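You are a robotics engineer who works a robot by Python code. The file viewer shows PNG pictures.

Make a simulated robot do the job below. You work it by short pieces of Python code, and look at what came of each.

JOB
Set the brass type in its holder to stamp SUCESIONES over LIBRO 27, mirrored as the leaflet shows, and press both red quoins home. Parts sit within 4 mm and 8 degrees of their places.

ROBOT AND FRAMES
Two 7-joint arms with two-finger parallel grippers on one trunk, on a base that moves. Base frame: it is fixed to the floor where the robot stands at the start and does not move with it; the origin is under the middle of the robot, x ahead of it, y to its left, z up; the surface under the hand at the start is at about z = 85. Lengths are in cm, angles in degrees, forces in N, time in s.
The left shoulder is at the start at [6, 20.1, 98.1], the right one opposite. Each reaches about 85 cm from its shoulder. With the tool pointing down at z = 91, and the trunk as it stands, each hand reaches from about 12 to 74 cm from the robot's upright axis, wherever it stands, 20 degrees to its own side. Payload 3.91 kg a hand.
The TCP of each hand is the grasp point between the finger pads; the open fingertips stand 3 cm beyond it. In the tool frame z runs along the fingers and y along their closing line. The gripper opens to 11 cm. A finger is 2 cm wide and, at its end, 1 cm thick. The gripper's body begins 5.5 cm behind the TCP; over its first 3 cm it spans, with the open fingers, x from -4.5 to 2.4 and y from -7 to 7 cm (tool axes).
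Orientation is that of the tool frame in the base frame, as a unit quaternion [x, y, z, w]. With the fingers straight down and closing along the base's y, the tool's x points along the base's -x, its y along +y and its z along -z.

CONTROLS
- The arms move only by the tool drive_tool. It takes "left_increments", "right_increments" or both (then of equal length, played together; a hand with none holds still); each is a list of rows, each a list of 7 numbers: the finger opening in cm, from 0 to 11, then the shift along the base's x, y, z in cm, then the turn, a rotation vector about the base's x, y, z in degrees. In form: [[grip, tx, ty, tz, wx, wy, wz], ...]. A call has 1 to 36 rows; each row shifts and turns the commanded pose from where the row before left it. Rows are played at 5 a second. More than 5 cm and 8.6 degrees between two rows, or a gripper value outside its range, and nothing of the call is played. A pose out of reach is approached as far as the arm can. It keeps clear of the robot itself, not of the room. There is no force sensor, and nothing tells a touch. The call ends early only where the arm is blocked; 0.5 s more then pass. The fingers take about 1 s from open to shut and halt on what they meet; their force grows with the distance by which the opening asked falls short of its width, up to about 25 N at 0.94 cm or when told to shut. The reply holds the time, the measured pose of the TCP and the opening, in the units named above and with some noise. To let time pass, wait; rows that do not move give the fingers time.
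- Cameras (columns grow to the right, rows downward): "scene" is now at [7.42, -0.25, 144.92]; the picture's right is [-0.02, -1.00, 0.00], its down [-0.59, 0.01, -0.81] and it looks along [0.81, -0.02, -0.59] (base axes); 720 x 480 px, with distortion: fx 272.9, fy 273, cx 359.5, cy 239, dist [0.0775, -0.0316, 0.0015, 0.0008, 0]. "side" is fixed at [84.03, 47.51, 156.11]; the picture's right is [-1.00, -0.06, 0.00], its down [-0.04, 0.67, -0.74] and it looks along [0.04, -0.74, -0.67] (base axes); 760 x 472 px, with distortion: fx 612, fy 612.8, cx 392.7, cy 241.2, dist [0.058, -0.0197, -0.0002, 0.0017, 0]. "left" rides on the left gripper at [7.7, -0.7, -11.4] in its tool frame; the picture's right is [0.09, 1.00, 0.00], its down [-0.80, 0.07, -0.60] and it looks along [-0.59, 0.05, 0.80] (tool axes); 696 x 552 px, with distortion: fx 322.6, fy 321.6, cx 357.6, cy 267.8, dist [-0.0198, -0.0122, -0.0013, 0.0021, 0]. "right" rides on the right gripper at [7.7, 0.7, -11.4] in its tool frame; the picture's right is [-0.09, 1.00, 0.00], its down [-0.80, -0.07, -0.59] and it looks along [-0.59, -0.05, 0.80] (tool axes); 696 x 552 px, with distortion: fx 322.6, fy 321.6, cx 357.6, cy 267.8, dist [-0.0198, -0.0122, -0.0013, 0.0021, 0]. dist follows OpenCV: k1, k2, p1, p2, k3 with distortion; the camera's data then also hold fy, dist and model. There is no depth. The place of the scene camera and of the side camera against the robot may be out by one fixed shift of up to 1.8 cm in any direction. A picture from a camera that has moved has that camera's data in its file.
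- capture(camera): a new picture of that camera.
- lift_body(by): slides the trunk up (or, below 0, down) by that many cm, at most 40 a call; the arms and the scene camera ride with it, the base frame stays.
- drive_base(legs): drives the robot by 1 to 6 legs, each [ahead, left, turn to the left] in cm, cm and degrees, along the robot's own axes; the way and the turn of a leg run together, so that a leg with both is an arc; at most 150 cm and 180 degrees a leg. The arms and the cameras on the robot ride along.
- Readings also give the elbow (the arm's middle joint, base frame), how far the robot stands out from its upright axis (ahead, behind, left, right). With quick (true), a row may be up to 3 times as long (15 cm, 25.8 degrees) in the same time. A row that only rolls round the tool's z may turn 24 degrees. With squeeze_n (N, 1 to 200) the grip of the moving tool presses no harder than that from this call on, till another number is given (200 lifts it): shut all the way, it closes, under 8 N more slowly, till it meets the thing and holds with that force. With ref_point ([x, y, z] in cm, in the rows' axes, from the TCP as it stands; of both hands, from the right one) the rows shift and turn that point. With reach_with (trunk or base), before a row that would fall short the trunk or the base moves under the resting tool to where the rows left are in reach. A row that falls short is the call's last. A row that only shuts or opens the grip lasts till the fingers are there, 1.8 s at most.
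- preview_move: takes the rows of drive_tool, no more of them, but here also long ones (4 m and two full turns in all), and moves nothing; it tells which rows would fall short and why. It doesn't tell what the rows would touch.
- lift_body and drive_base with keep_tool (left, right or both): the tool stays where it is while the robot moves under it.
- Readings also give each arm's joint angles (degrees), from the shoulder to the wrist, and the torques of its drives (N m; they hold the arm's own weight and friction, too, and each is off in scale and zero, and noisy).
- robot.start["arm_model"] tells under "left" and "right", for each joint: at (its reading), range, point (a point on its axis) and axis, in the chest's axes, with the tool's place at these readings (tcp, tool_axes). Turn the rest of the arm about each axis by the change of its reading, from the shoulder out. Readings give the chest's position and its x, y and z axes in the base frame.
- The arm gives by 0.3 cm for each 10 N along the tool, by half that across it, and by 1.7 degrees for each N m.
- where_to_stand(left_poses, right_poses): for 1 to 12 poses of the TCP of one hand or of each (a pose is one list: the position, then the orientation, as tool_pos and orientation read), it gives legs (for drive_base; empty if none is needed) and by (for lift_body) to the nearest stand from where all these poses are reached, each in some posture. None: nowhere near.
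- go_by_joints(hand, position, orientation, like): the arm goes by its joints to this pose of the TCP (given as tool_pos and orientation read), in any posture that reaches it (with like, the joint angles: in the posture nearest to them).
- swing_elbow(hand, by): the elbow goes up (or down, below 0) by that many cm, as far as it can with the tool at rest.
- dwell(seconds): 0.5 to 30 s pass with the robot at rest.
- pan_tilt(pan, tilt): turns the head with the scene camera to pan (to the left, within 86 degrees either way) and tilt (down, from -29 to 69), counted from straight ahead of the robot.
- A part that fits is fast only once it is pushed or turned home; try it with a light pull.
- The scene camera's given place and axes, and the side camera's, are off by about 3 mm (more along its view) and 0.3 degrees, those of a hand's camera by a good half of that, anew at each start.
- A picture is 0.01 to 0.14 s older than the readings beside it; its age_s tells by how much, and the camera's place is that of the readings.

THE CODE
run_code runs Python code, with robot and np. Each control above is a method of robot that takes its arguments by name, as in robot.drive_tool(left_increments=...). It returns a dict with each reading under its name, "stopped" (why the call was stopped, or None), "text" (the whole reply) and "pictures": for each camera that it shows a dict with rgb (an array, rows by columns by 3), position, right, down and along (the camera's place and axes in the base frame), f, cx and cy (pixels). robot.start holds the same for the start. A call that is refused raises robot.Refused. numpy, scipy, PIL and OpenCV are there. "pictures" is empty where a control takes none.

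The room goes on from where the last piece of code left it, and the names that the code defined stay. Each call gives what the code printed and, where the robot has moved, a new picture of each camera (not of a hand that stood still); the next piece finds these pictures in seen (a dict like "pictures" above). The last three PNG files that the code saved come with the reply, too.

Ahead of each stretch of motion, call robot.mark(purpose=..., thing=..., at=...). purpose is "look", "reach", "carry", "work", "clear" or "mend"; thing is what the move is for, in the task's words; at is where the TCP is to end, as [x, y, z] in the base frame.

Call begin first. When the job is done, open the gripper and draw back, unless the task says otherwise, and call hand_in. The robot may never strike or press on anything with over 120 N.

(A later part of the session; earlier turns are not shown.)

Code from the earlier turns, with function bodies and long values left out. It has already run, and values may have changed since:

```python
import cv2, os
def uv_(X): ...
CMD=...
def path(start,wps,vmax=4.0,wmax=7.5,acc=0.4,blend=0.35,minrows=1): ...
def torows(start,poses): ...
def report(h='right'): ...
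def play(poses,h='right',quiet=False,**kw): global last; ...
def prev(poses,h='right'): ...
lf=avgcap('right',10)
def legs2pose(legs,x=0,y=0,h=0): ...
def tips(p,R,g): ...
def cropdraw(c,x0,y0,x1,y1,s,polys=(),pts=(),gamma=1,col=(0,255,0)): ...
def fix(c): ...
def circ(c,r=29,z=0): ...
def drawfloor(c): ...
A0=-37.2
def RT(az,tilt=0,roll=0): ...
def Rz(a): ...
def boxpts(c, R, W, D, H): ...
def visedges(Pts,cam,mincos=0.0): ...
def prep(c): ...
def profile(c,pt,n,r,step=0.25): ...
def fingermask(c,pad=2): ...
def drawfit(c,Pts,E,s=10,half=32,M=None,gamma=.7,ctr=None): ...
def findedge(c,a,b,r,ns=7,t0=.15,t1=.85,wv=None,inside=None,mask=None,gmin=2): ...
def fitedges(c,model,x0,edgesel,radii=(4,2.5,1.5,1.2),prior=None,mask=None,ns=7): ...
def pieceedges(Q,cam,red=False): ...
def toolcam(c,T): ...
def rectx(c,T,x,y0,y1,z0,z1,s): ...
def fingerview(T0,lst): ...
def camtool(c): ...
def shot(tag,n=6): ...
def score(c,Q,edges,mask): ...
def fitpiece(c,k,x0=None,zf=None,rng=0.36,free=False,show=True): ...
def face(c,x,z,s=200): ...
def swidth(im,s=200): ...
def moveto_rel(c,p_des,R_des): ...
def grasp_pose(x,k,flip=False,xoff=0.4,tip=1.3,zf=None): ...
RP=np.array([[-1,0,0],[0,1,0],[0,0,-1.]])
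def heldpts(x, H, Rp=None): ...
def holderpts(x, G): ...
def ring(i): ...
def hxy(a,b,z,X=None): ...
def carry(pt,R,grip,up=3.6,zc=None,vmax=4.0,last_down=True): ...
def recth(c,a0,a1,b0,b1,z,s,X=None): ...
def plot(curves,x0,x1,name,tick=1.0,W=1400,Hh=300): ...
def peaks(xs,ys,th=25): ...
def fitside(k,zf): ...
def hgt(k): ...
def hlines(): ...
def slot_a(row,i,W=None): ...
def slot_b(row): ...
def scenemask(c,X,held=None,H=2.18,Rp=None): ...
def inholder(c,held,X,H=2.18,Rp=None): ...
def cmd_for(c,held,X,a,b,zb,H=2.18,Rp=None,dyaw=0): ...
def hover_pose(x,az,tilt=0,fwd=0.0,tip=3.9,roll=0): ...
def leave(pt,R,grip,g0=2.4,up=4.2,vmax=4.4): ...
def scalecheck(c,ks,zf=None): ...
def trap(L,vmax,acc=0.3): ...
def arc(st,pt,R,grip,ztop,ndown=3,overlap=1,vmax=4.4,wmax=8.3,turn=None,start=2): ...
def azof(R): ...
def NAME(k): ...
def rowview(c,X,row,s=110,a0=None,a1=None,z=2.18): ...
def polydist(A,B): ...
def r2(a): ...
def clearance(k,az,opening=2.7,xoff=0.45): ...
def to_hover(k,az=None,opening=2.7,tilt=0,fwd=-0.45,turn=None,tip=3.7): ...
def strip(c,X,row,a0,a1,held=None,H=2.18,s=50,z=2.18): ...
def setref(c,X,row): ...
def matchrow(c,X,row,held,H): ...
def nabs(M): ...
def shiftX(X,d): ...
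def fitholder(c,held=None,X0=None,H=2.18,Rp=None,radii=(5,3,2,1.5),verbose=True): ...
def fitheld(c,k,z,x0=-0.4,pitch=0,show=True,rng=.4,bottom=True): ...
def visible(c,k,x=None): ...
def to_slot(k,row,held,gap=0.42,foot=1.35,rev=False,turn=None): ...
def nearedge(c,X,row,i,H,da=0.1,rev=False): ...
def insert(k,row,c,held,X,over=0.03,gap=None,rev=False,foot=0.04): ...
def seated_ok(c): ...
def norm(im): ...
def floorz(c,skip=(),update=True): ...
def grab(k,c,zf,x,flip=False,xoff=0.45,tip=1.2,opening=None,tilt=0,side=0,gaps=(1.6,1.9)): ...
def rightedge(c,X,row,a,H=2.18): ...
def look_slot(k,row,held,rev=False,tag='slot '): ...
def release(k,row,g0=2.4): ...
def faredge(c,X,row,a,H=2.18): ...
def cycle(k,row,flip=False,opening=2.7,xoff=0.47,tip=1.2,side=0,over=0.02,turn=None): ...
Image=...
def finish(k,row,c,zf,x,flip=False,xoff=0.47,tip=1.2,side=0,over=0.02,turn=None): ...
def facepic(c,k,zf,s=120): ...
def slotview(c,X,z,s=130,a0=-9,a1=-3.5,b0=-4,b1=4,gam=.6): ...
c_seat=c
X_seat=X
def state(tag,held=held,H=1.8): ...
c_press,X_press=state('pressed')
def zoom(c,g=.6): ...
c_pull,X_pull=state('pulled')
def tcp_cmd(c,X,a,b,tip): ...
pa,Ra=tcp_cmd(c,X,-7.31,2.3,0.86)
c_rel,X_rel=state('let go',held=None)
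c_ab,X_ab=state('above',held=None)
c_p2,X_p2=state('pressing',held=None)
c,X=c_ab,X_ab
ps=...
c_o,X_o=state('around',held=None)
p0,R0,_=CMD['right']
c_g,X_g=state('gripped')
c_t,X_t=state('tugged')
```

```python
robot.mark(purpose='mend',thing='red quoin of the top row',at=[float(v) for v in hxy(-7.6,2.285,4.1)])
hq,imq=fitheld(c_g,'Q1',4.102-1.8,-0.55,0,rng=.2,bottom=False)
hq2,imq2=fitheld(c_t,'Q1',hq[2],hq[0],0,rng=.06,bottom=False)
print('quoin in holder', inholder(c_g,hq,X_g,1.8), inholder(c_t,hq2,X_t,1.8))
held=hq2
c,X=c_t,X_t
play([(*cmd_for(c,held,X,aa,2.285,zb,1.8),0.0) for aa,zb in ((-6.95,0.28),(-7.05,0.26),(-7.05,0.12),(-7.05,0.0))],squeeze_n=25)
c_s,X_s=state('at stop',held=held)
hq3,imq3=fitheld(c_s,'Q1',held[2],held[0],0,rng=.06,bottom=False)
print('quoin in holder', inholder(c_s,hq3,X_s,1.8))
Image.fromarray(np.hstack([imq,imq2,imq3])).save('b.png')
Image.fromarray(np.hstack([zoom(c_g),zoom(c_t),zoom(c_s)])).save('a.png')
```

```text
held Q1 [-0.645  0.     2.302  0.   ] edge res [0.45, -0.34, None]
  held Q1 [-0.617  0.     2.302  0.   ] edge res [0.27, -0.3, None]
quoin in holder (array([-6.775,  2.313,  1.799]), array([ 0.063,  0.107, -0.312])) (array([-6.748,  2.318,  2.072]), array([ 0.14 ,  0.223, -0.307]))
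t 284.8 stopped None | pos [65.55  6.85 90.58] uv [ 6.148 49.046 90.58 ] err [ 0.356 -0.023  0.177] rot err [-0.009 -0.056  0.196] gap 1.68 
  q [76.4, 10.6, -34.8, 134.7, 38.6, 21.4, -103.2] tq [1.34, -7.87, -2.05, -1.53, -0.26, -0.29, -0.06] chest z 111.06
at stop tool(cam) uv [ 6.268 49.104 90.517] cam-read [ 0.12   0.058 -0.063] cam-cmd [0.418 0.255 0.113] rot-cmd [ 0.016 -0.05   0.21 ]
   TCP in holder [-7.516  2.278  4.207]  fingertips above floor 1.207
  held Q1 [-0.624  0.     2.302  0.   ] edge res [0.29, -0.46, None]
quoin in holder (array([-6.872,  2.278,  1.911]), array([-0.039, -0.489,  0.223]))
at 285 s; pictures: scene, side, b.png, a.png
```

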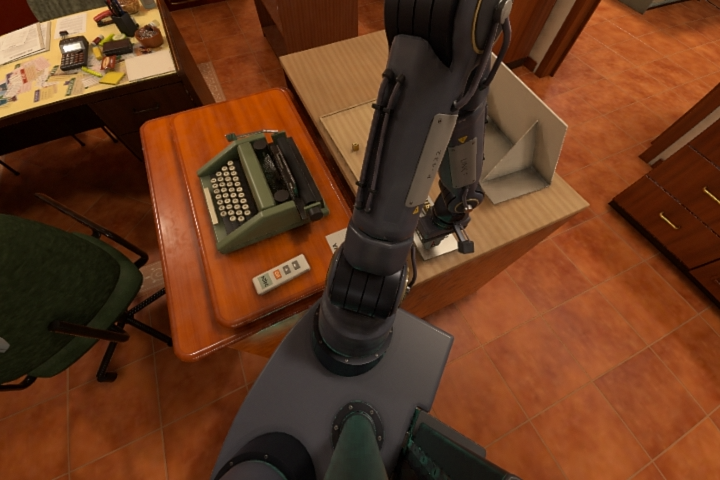

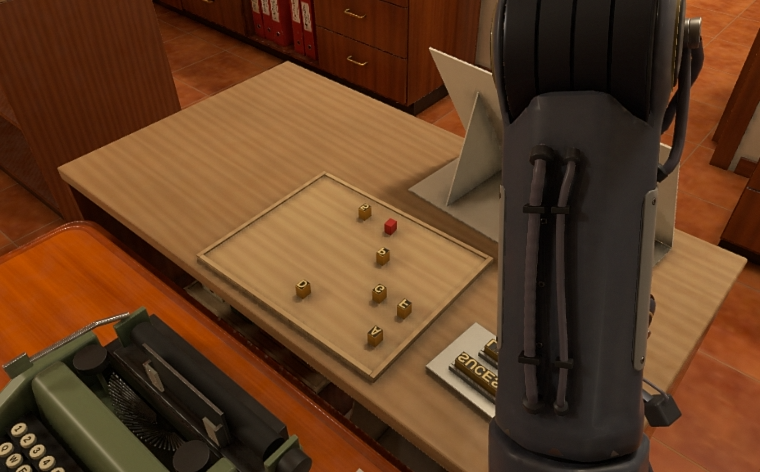

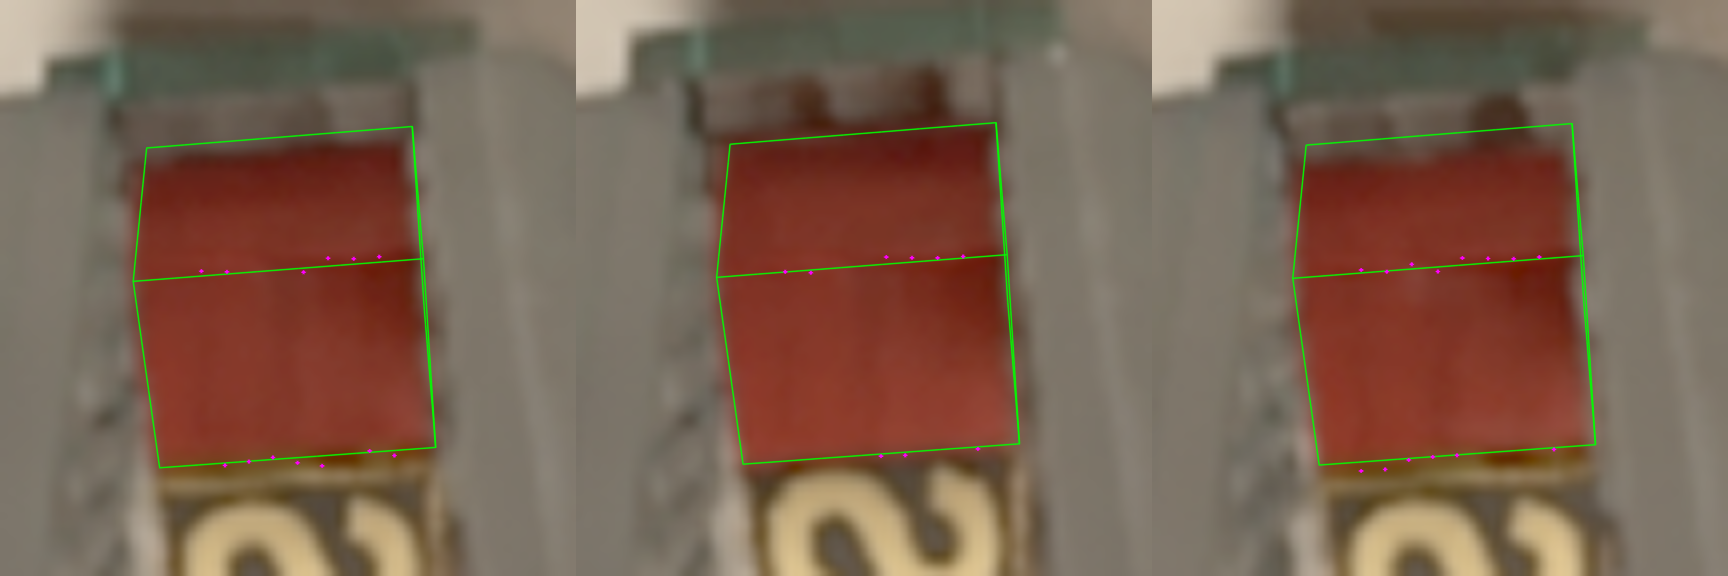

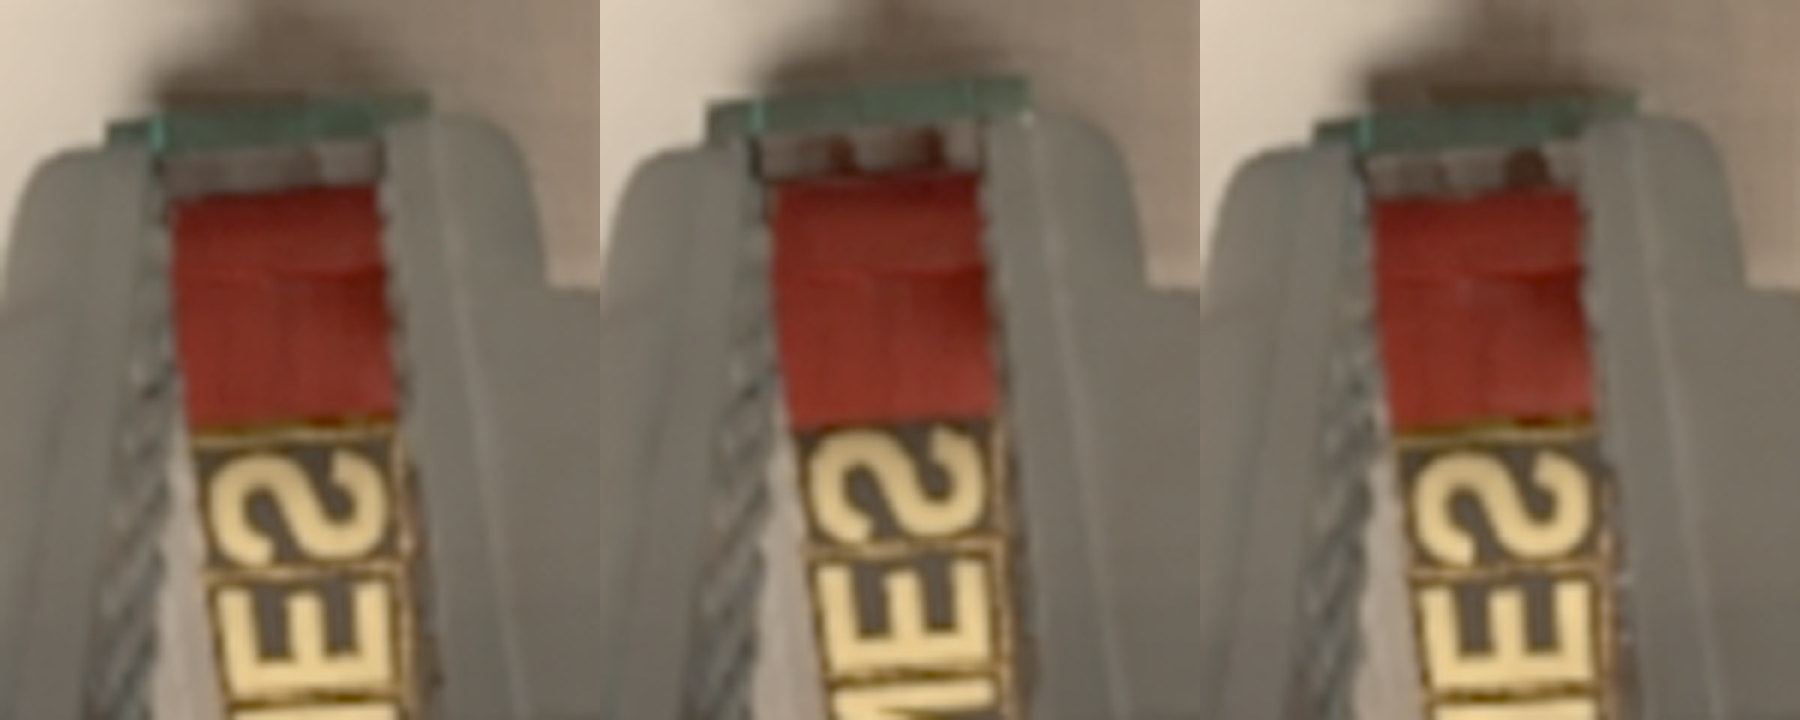

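```python
held=hq3; c,X=c_t,X_t
robot.mark(purpose='work',thing='red quoin of the top row',at=[float(v) for v in hxy(-7.52,2.285,4.0)])
play([(*cmd_for(c,held,X,aa,2.285,zb,1.8),0.0) for aa,zb in ((-6.97,-0.2),(-6.95,-0.5),(-6.95,-0.8),(-6.95,-0.8))])
c_s2,X_s2=state('pressed',held=held)
hq4,imq4=fitheld(c_s2,'Q1',held[2],held[0],0,rng=.15,bottom=False)
print('quoin in holder', inholder(c_s2,hq4,X_s2,1.8))
Image.fromarray(np.hstack([zoom(c_g),zoom(c_s),zoom(c_s2)])).save('a.png')
```

```text
t 285.7 stopped None | pos [65.64  6.94 90.23] uv [ 6.165 49.172 90.23 ] err [0.376 0.128 0.627] rot err [-0.372 -0.043  0.195] gap 1.68 
  q [78.2, 11.4, -33.3, 134.7, 41.5, 20.9, -106.2] tq [0.63, -4.29, -1.93, 0.45, -0.48, -0.46, 0.03] chest z 111.04
pressed tool(cam) uv [ 6.117 49.176 90.318] cam-read [-0.048  0.003  0.088] cam-cmd [0.174 0.332 0.715] rot-cmd [-0.244 -0.215  0.211]
   TCP in holder [-7.578  2.249  3.935]  fingertips above floor 0.935
  held Q1 [-0.75   0.     2.302  0.   ] edge res [0.46, -0.2, None]
quoin in holder (array([-6.797,  2.247,  1.643]), array([-0.127, -0.783,  0.218]))
at 286 s; pictures: scene, side, a.png
```

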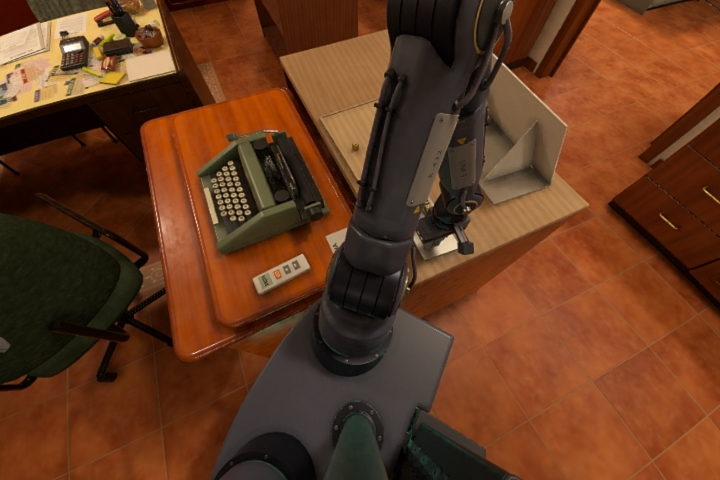

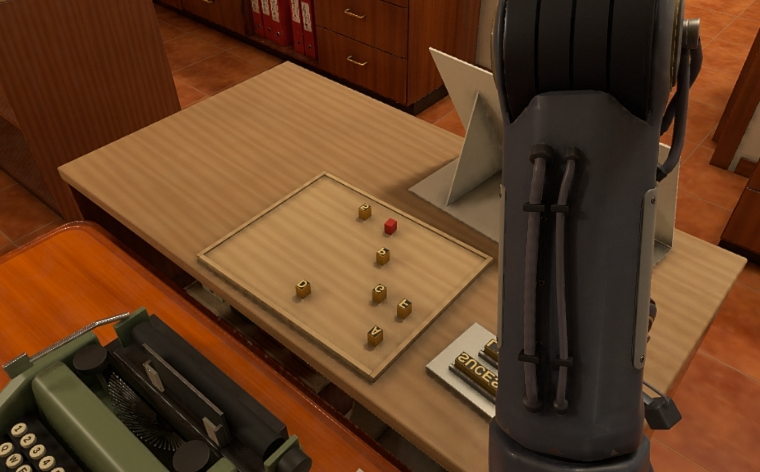

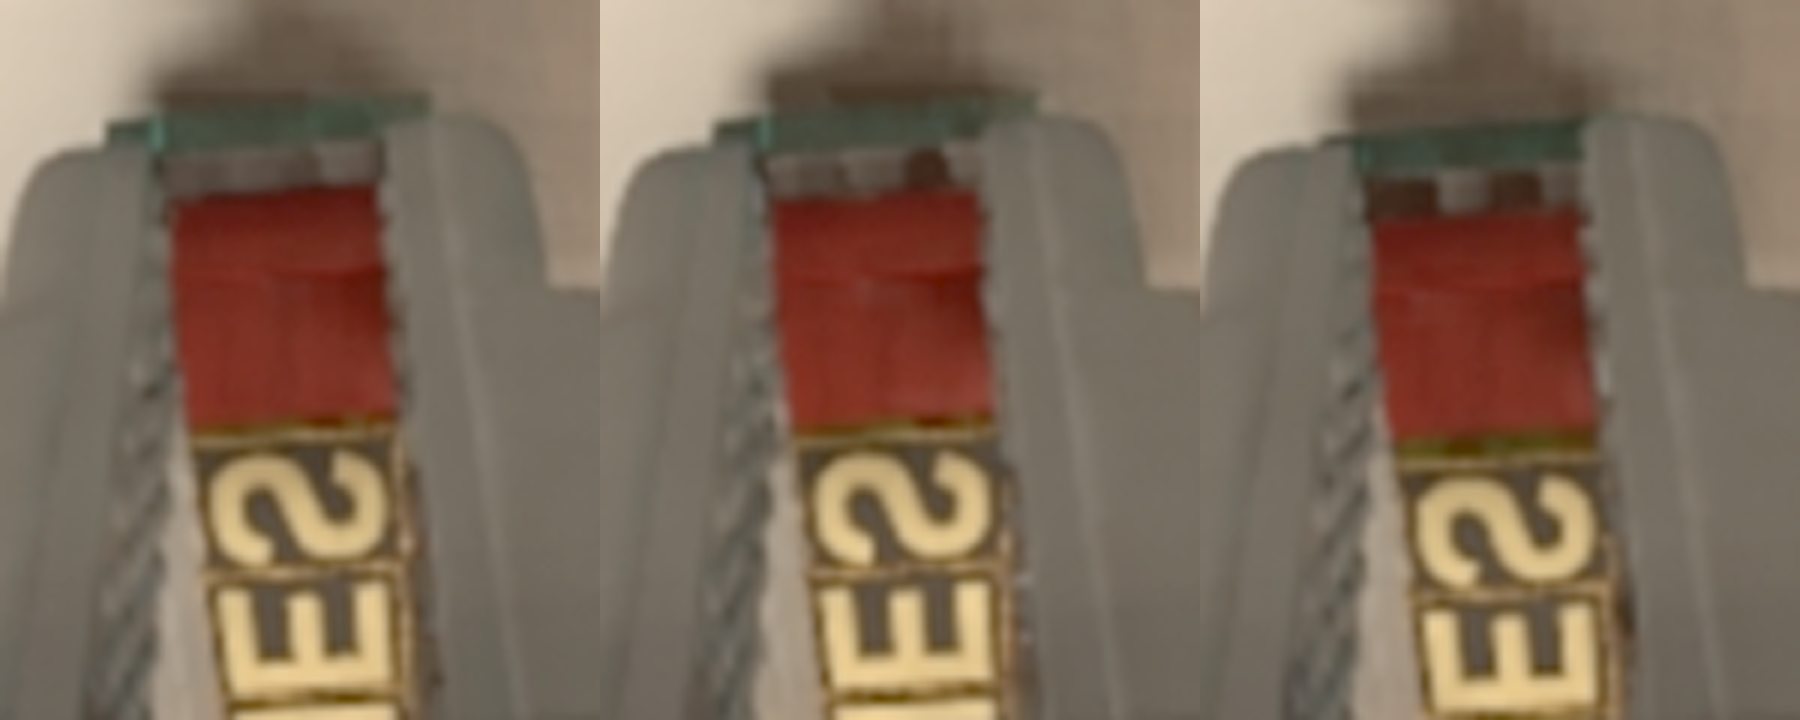

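```python
L_=[('seat',c_seat,X_seat),('press',c_press,X_press),('pull',c_pull,X_pull),('rel',c_rel,X_rel),('open',c_o,X_o),('grip',c_g,X_g),('tug',c_t,X_t),('stop',c_s,X_s),('press2',c_s2,X_s2)]
def qstrip(c,X,b=2.285,a0=-9.2,a1=-4.0,z=1.8,s=250,hw=.55):
    im=recth(c,a0,a1,b-hw,b+hw,z,s,X).astype(np.float32); return im
rows_=[]
for n,c_,X_ in L_:
    im=qstrip(c_,X_); pr=im.mean(0); im=cv2.resize(im,(im.shape[1],70),interpolation=cv2.INTER_AREA)
    im=np.vstack([im,np.repeat(pr[None],30,0)]); im=(255*(np.clip(im,0,255)/255.)**.55).astype(np.uint8)
    cv2.putText(im,n,(5,20),0,.6,(255,255,255),2)
    for a_ in np.arange(-9,-4,.25): xx=int((a_+9.2)*250); cv2.line(im,(xx,90 if a_%1 else 72),(xx,100),(0,255,0),1)
    rows_.append(im)
    print(n,'cam',(c_['position']-hxy(0,0,0,X_))@Rz(X_[2]+A0))
Image.fromarray(np.vstack(rows_)).save('a.png')
```

```text
seat cam [-14.969   3.062  15.548]
press cam [-15.146   3.09   15.192]
pull cam [-15.065   3.129  15.568]
rel cam [-15.116   3.049  15.419]
open cam [-15.051   3.145  15.642]
grip cam [-15.09    3.098  15.617]
tug cam [-15.008   3.083  15.908]
stop cam [-15.316   3.01   15.641]
press2 cam [-15.438   3.     15.327]
at 286 s; pictures: a.png
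```

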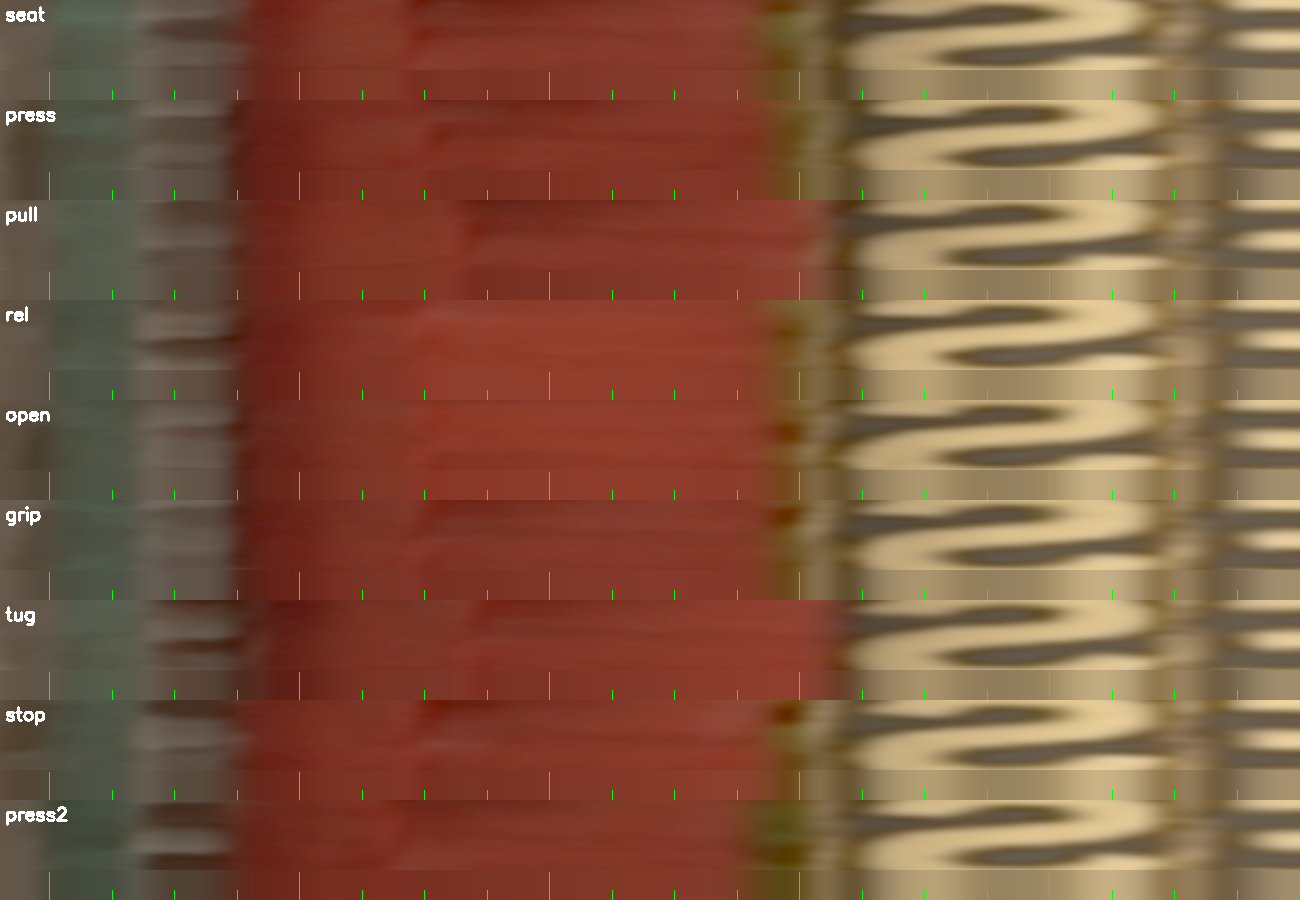

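```python
c,X=c_t,X_t
play([(*cmd_for(c,held,X,aa,2.285,zb,1.8),0.0) for aa,zb in ((-6.92,-0.4),(-6.88,-0.12),(-6.86,0.1))])
c_t2,X_t2=state('tugged',held=held)
def strips(L_,b=2.285,a0=-9.2,a1=-4.0):
    rows_=[]
    for n,c_,X_ in L_:
        im=qstrip(c_,X_,b,a0,a1); pr=im.mean(0); im=cv2.resize(im,(im.shape[1],70),interpolation=cv2.INTER_AREA)
        im=np.vstack([im,np.repeat(pr[None],30,0)]); im=(255*(np.clip(im,0,255)/255.)**.55).astype(np.uint8)
        cv2.putText(im,n,(5,20),0,.6,(255,255,255),2)
        for a_ in np.arange(np.ceil(a0),a1,.25): xx=int((a_-a0)*250); cv2.line(im,(xx,90 if a_%1 else 72),(xx,100),(0,255,0),1)
        rows_.append(im)
    return np.vstack(rows_)
Image.fromarray(strips([('rel',c_rel,X_rel),('press2',c_s2,X_s2),('tug2',c_t2,X_t2)])).save('b.png')
Image.fromarray(np.hstack([zoom(c_s2),zoom(c_t2)])).save('a.png')
```

```text
t 286.6 stopped None | pos [65.45  6.87 90.53] uv [ 6.056 49.002 90.53 ] err [0.118 0.117 0.027] rot err [ 0.139  0.011 -0.018] gap 1.67 
  q [76.0, 10.6, -35.2, 134.6, 37.9, 21.6, -102.4] tq [0.81, -9.14, -2.07, -2.18, -0.17, -0.21, -0.01] chest z 111.08
tugged tool(cam) uv [ 6.166 49.066 90.675] cam-read [0.11  0.065 0.145] cam-cmd [0.133 0.229 0.172] rot-cmd [0.105 0.085 0.143]
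   TCP in holder [-7.556  2.248  4.207]  fingertips above floor 1.207
at 287 s; pictures: scene, right, side, b.png, a.png
```

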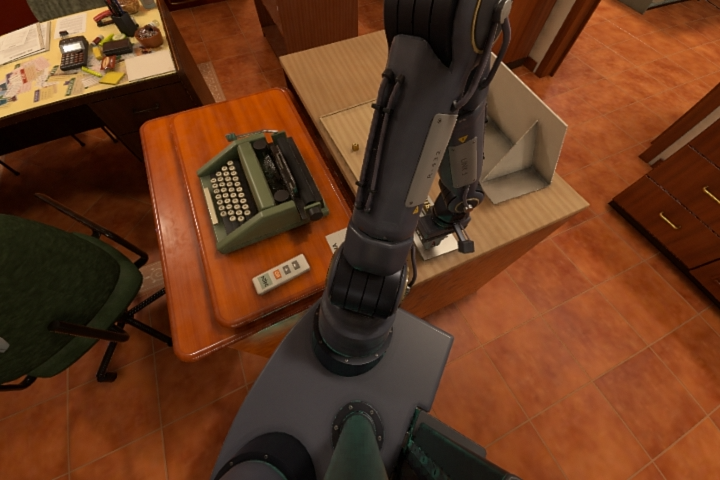

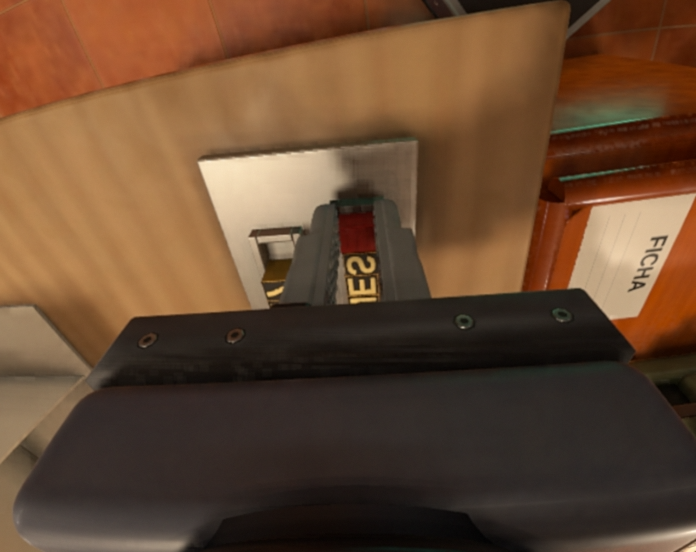

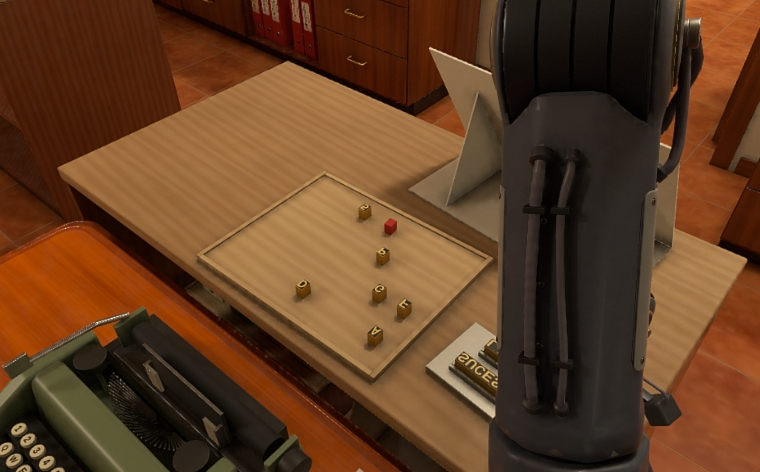

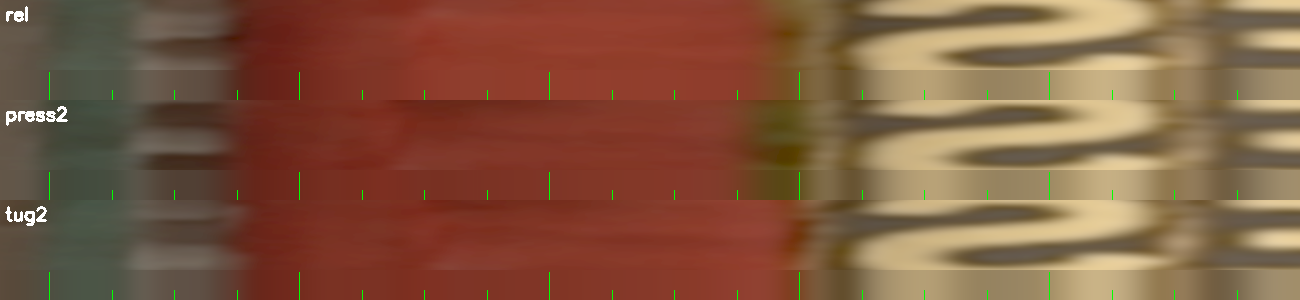

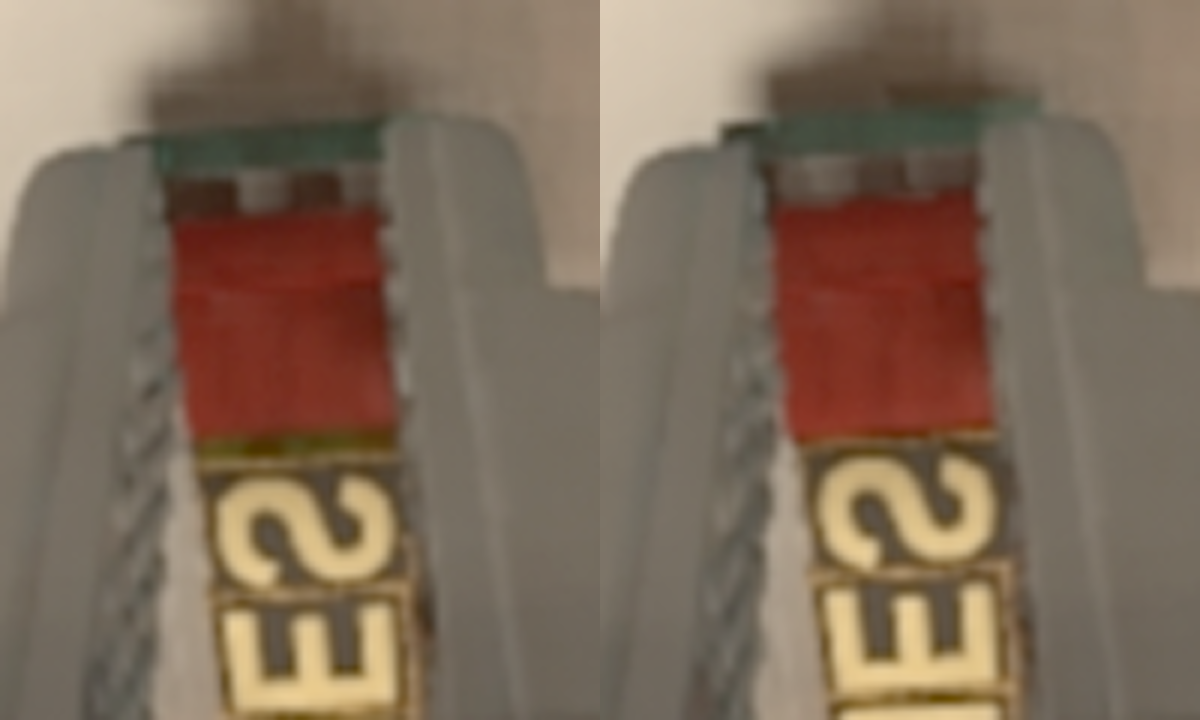

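```python
c,X=c_t2,X_t2
robot.mark(purpose='work',thing='red quoin of the top row',at=[float(v) for v in hxy(-7.55,2.27,3.93)])
play([(*tcp_cmd(c,X,-7.55,2.27,tp),0.0) for tp in (0.95,0.5,0.05,-0.05)])
c_p3,X_p3=state('pressed',held=held)
pn=tcp_cmd(c,X,-7.55,2.27,0.82)
play([(*tcp_cmd(c,X,-7.55,2.27,0.45),0.0),(*pn,0.0)],quiet=True)
play([(*pn,0.0)]*4,squeeze_n=1.5)
c_n,X_n=state('eased',held=held)
play([(*tcp_cmd(c,X,-7.55,2.27,tp),0.0) for tp in (1.0,1.15)])
c_t3,X_t3=state('light pull',held=held)
Image.fromarray(strips([('rel',c_rel,X_rel),('press3',c_p3,X_p3),('eased',c_n,X_n),('light',c_t3,X_t3)])).save('b.png')
Image.fromarray(np.hstack([zoom(c_p3),zoom(c_n),zoom(c_t3)])).save('a.png')
```

```text
t 287.7 stopped None | pos [65.45  6.97 90.08] uv [ 5.995 49.081 90.08 ] err [0.099 0.204 0.833] rot err [-0.484 -0.185 -0.055] gap 1.71 
  q [78.3, 12.1, -32.9, 134.6, 41.9, 20.6, -105.9] tq [-0.12, -4.04, -1.08, 0.63, -0.3, -0.12, 0.03] chest z 110.99
pressed tool(cam) uv [ 6.18  49.005 89.967] cam-read [ 0.185 -0.076 -0.113] cam-cmd [0.14  0.146 0.72 ] rot-cmd [-0.361 -0.137 -0.127]
   TCP in holder [-7.553  2.275  3.653]  fingertips above floor 0.653
t 289.2 stopped None | pos [65.6   6.95 90.12] uv [ 6.127 49.156 90.12 ] err [0.249 0.184 0.003] rot err [ 0.066 -0.024  0.053] gap 1.79 
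  q [76.8, 11.7, -34.1, 134.6, 39.6, 20.9, -103.5] tq [0.58, -8.51, -1.48, -1.89, -0.09, 0.06, -0.04] chest z 111.05
eased tool(cam) uv [ 6.212 48.959 90.116] cam-read [ 0.086 -0.197 -0.004] cam-cmd [ 0.172  0.1   -0.001] rot-cmd [0.133 0.101 0.026]
   TCP in holder [-7.534  2.281  3.769]  fingertips above floor 0.769
t 289.9 stopped None | pos [65.56  6.89 90.54] uv [ 6.131 49.084 90.54 ] err [0.209 0.124 0.093] rot err [0.106 0.084 0.053] gap 1.76 
  q [75.7, 10.9, -35.2, 134.5, 37.6, 21.4, -101.6] tq [0.11, -9.24, -1.55, -1.87, -0.06, -0.12, 0.0] chest z 111.05
light pull tool(cam) uv [ 6.169 49.139 90.582] cam-read [0.038 0.055 0.042] cam-cmd [0.129 0.28  0.135] rot-cmd [0.132 0.033 0.134]
   TCP in holder [-7.552  2.26   4.139]  fingertips above floor 1.139
at 290 s; pictures: scene, side, b.png, a.png
```

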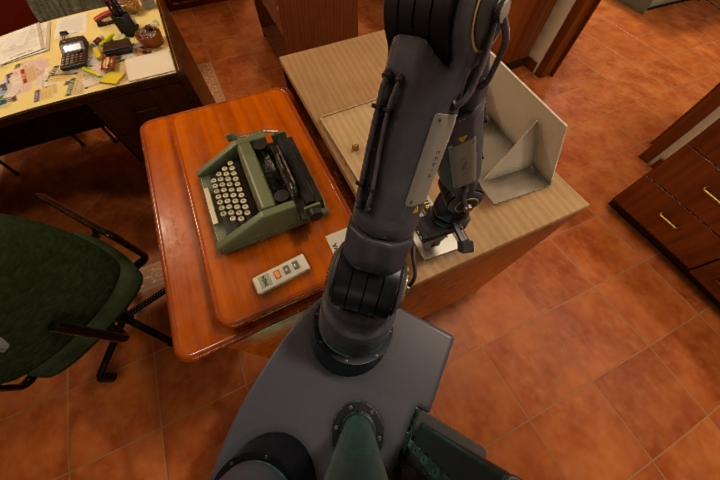

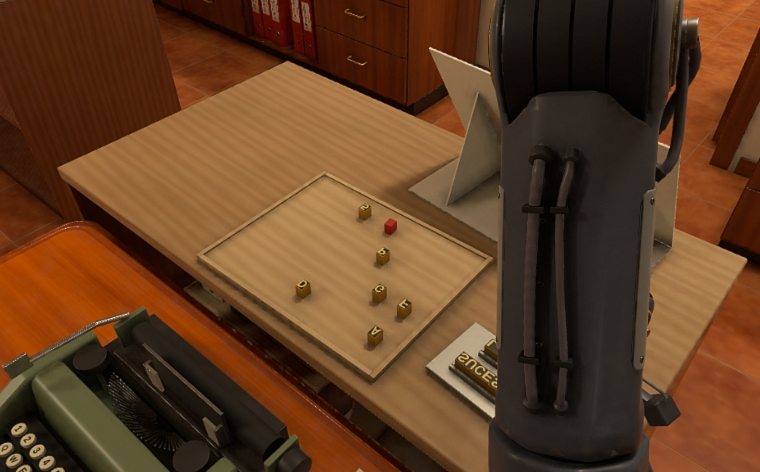

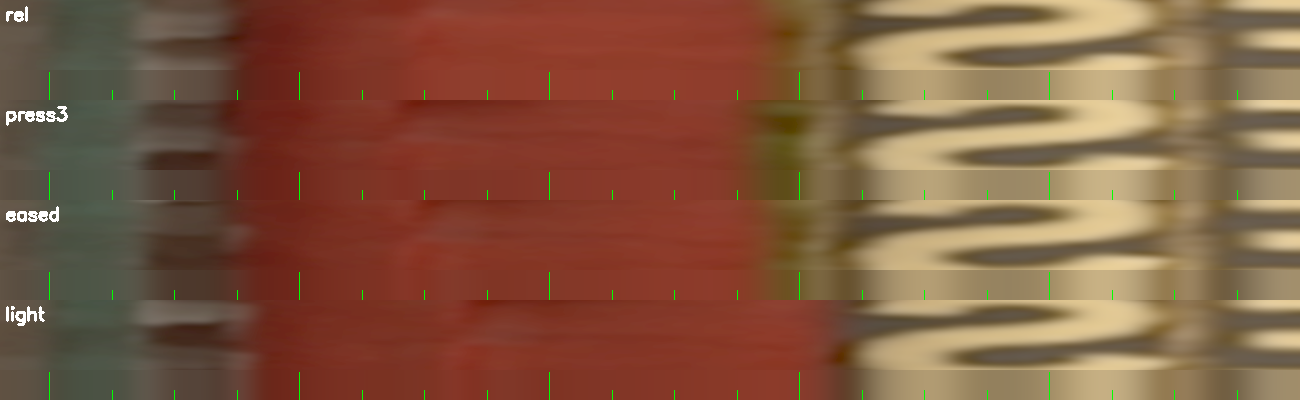

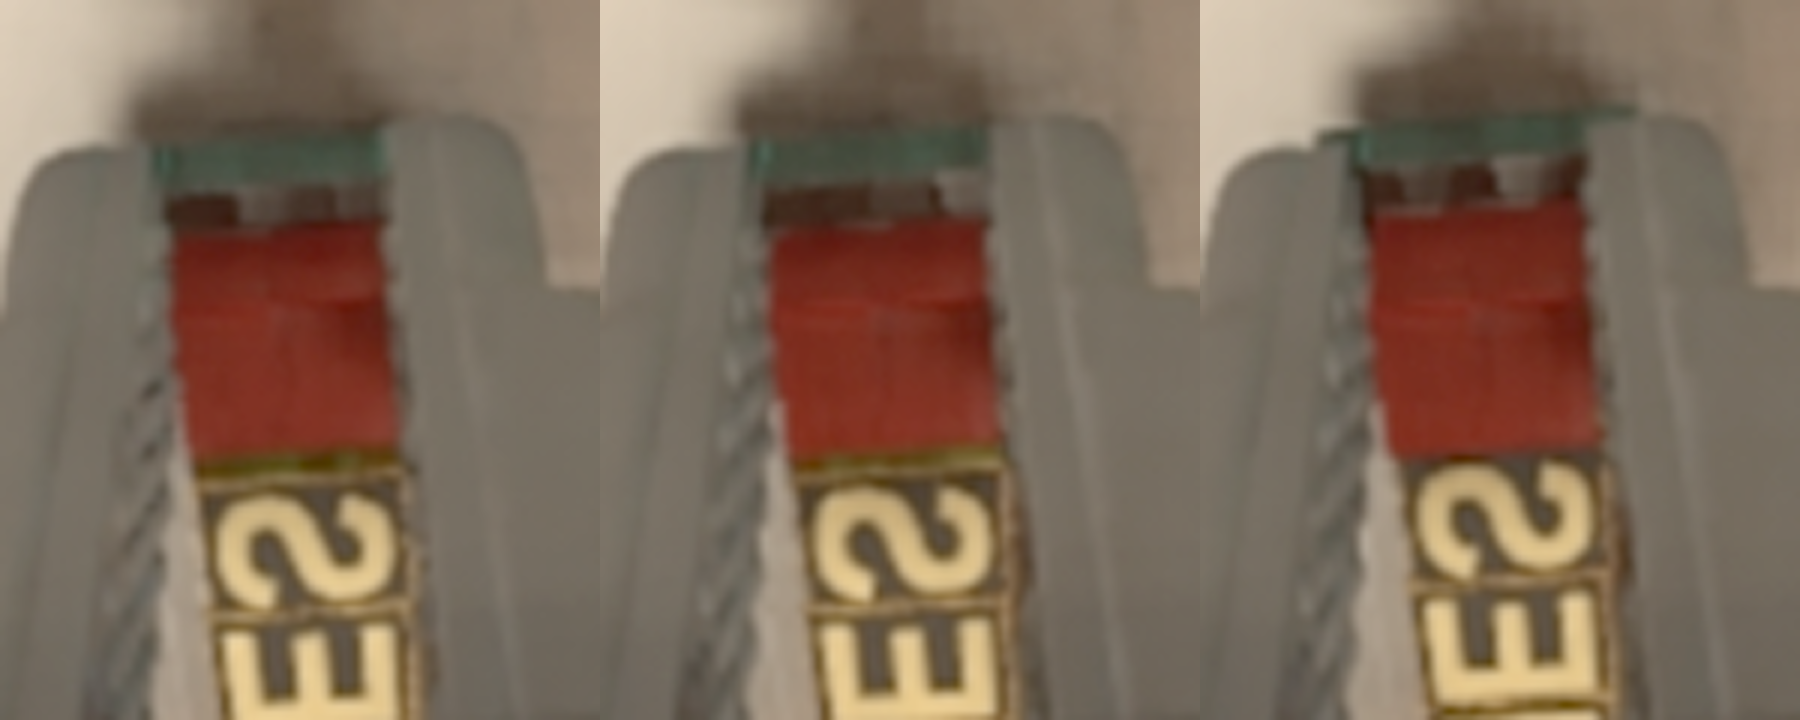

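```python
im=lf['rgb'].astype(np.uint8)[::-1,::-1]
h_,w_=im.shape[:2]
def cr_(x0,x1,y0,y1,s): return cv2.resize(im[h_-y1:h_-y0,w_-x1:w_-x0],None,fx=s,fy=s,interpolation=cv2.INTER_LANCZOS4)
Image.fromarray(cr_(400,560,0,170,6)).save('a.png')
Image.fromarray(cr_(175,425,65,160,6)).save('b.png')
```

```text
at 290 s; pictures: a.png, b.png
```

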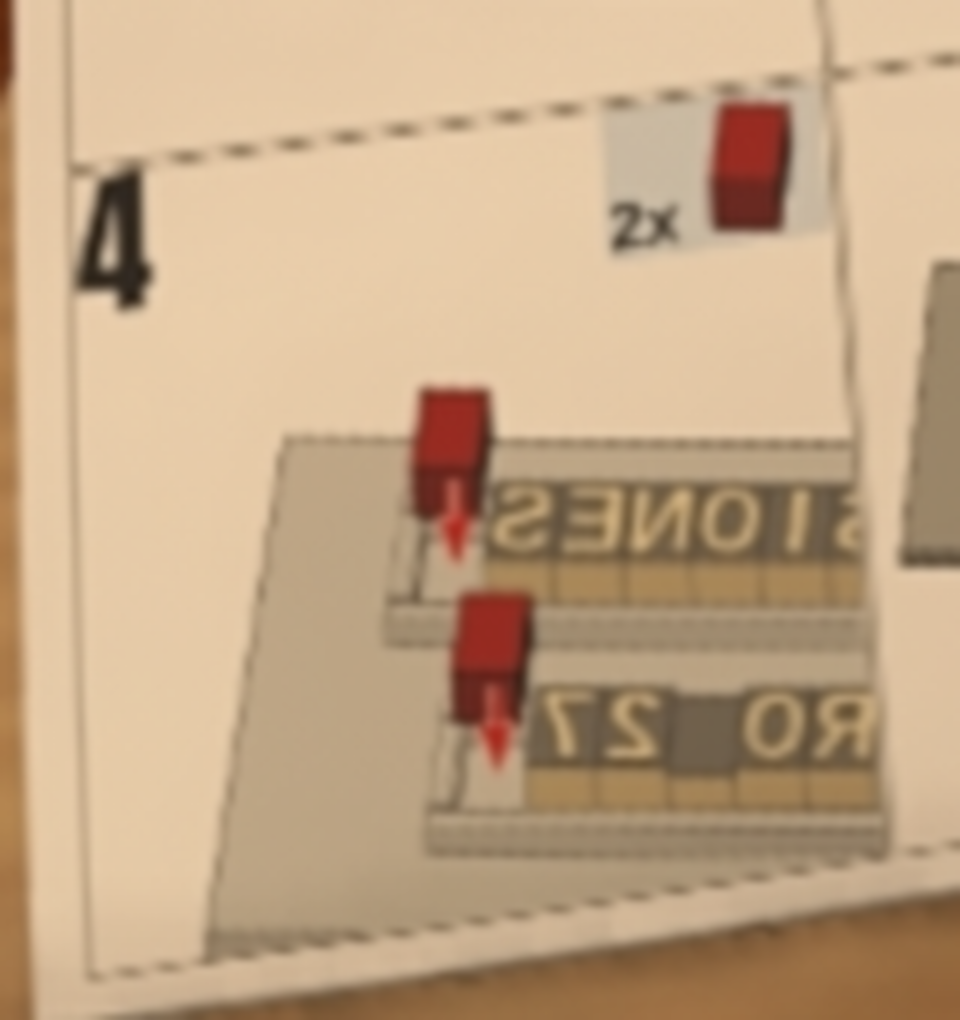

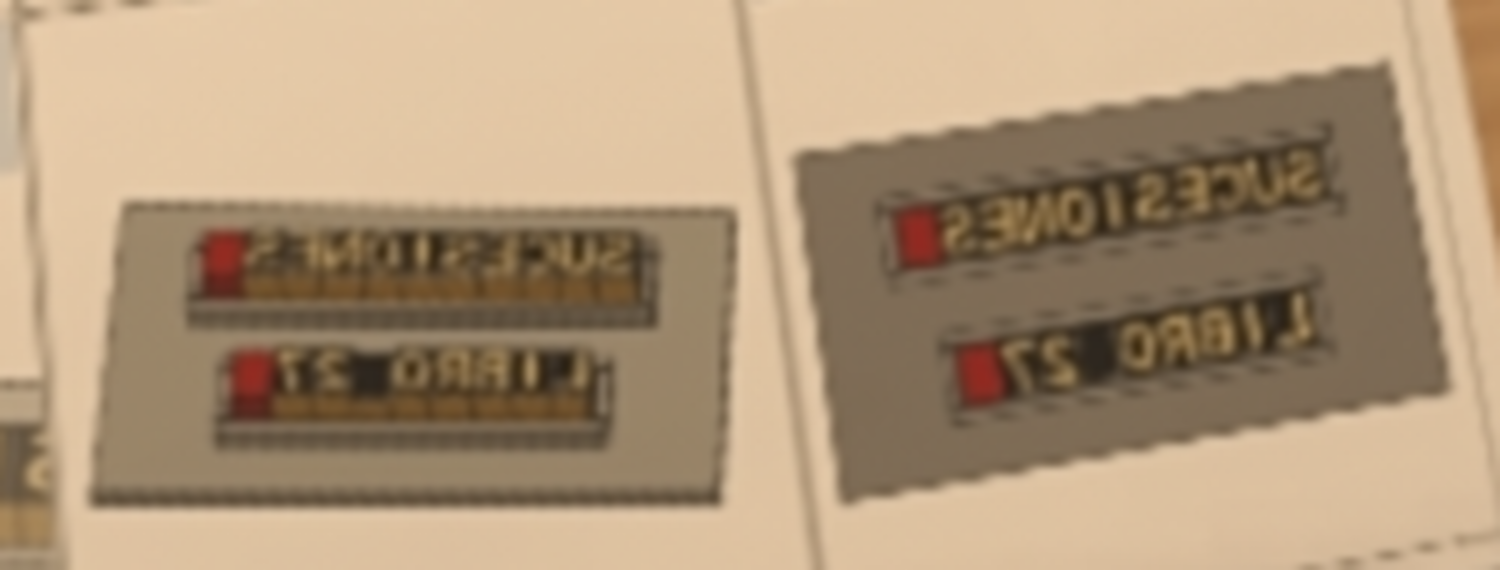

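```python
sub=im[h_-160:h_-65,w_-425:w_-175].astype(np.float32)
z=sub[32:78,28:80]
Y=z@np.array([.299,.587,.114])
big=lambda a:cv2.resize(a,None,fx=14,fy=14,interpolation=cv2.INTER_LANCZOS4)
A_=np.clip(big(z)*1.3,0,255).astype(np.uint8); B_=np.clip((big(Y.astype(np.float32))-20)*2.2,0,255).astype(np.uint8)
Image.fromarray(np.hstack([A_,np.dstack([B_]*3)])).save('a.png')
np.set_printoptions(linewidth=220)
for name,cols in (('quoinT',(36,38)),('sortT',(41,100)),('quoinB',(40,43)),('7',(46,58)),('space',(60,64)),('ORB',(66,95))):
    r0,r1=(34,56) if name.endswith('T') else (54,76)
    print(name.ljust(7),'Y',(sub[r0:r1,cols[0]:cols[1]+1]@np.array([.299,.587,.114])).mean(1).round().astype(int))
```

```text
quoinT  Y [129 133 140 133 101  73  70  73  72  73  71  64  57  56  54  67 100 102  87  90 103 128]
sortT   Y [158 134 135 131 102  84  85  88  88  89  86  83  85  85  83  85  97  92  83  83  92 127]
quoinB  Y [100 128 136 121  96  76  70  71  72  72  71  65  54  55  54  60  90 107  89  88 102 123]
7       Y [ 96 127 134 110  93  94  79  70  73  80  75  68  79  86  82  76  96 107  88  87  99 122]
space   Y [ 90 124 139 134 105  61  41  41  43  42  42  50  67  82  82  78  96 106  87  87  98 121]
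ORB     Y [ 90 126 135 115  96  88  85  87  87  86  75  68  80  85  81  79  98 103  85  86  95 121]
at 290 s; pictures: a.png
```

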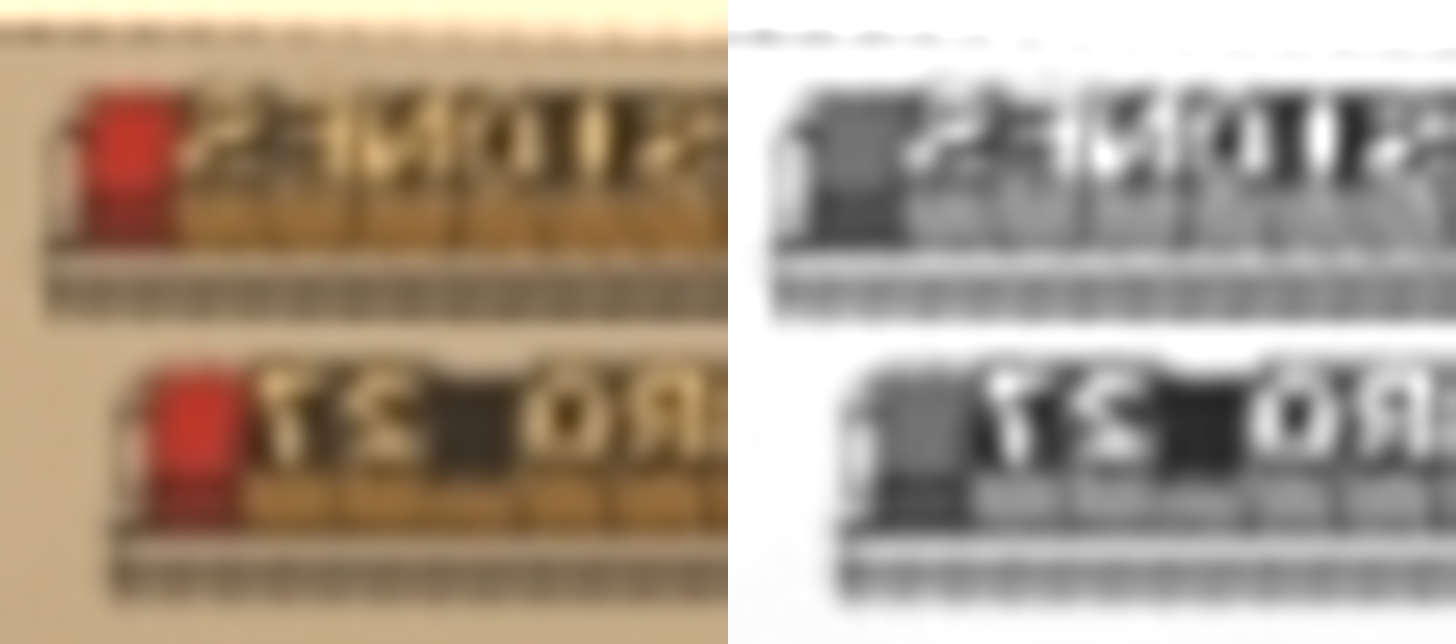

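```python
c,X=c_t3,X_t3
robot.mark(purpose='work',thing='red quoin of the top row',at=[float(v) for v in hxy(-7.36,2.285,4.75)])
pa,Ra=tcp_cmd(c,X,-7.55,2.27,0.88)
ps=[(pa,Ra,0.0),(pa,Ra,2.4)]
ps+=[(*tcp_cmd(c,X,aa,2.285,tp),g) for aa,tp,g in ((-7.53,1.4,2.4),(-7.47,2.1,2.4),(-7.42,2.35,2.4),(-7.42,2.35,0.0))]
play(ps,squeeze_n=12)
c_ab,X_ab=state('above',held=None)
c,X=c_ab,X_ab
t=(c['p']-hxy(0,0,0,X))@Rz(X[2]+A0); assert -7.65<t[0]<-7.25
ps=[(*tcp_cmd(c,X,-7.38,2.285,tp),0.0) for tp in (2.0,1.7,1.25,0.8,0.4,0.15,0.15)]
play(ps)
c_p4,X_p4=state('pressing',held=None)
Image.fromarray(np.hstack([zoom(c_ab),zoom(c_p4)])).save('a.png')
```

```text
t 293.3 stopped None | pos [65.78  6.85 91.69] uv [ 6.331 49.185 91.69 ] err [0.312 0.152 0.032] rot err [-0.042  0.221 -0.167] gap 0.01 
  q [71.7, 7.9, -38.6, 134.5, 30.3, 22.8, -94.3] tq [0.74, -7.96, -1.06, -2.22, 0.07, -0.08, -0.04] chest z 111.05
above tool(cam) uv [ 6.385 49.087 91.7  ] cam-read [ 0.054 -0.098  0.01 ] cam-cmd [0.211 0.211 0.043] rot-cmd [ 0.12   0.258 -0.022]
   TCP in holder [-7.415  2.347  5.346]  fingertips above floor 2.346
t 294.8 stopped None | pos [65.69  6.83 91.16] uv [ 6.271 49.115 91.16 ] err [0.236 0.201 1.699] rot err [-0.912 -0.212 -0.245] gap 0.01 
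  q [75.9, 9.9, -35.3, 134.5, 37.8, 21.8, -101.8] tq [1.23, 4.07, -0.78, 4.09, -0.65, -0.69, -0.15] chest z 111.18
pressing tool(cam) uv [ 6.289 49.101 91.164] cam-read [ 0.018 -0.014  0.004] cam-cmd [0.085 0.289 1.702] rot-cmd [-0.83  -0.155 -0.143]
   TCP in holder [-7.425  2.284  4.698]  fingertips above floor 1.698
at 295 s; pictures: scene, right, left, side, a.png
```

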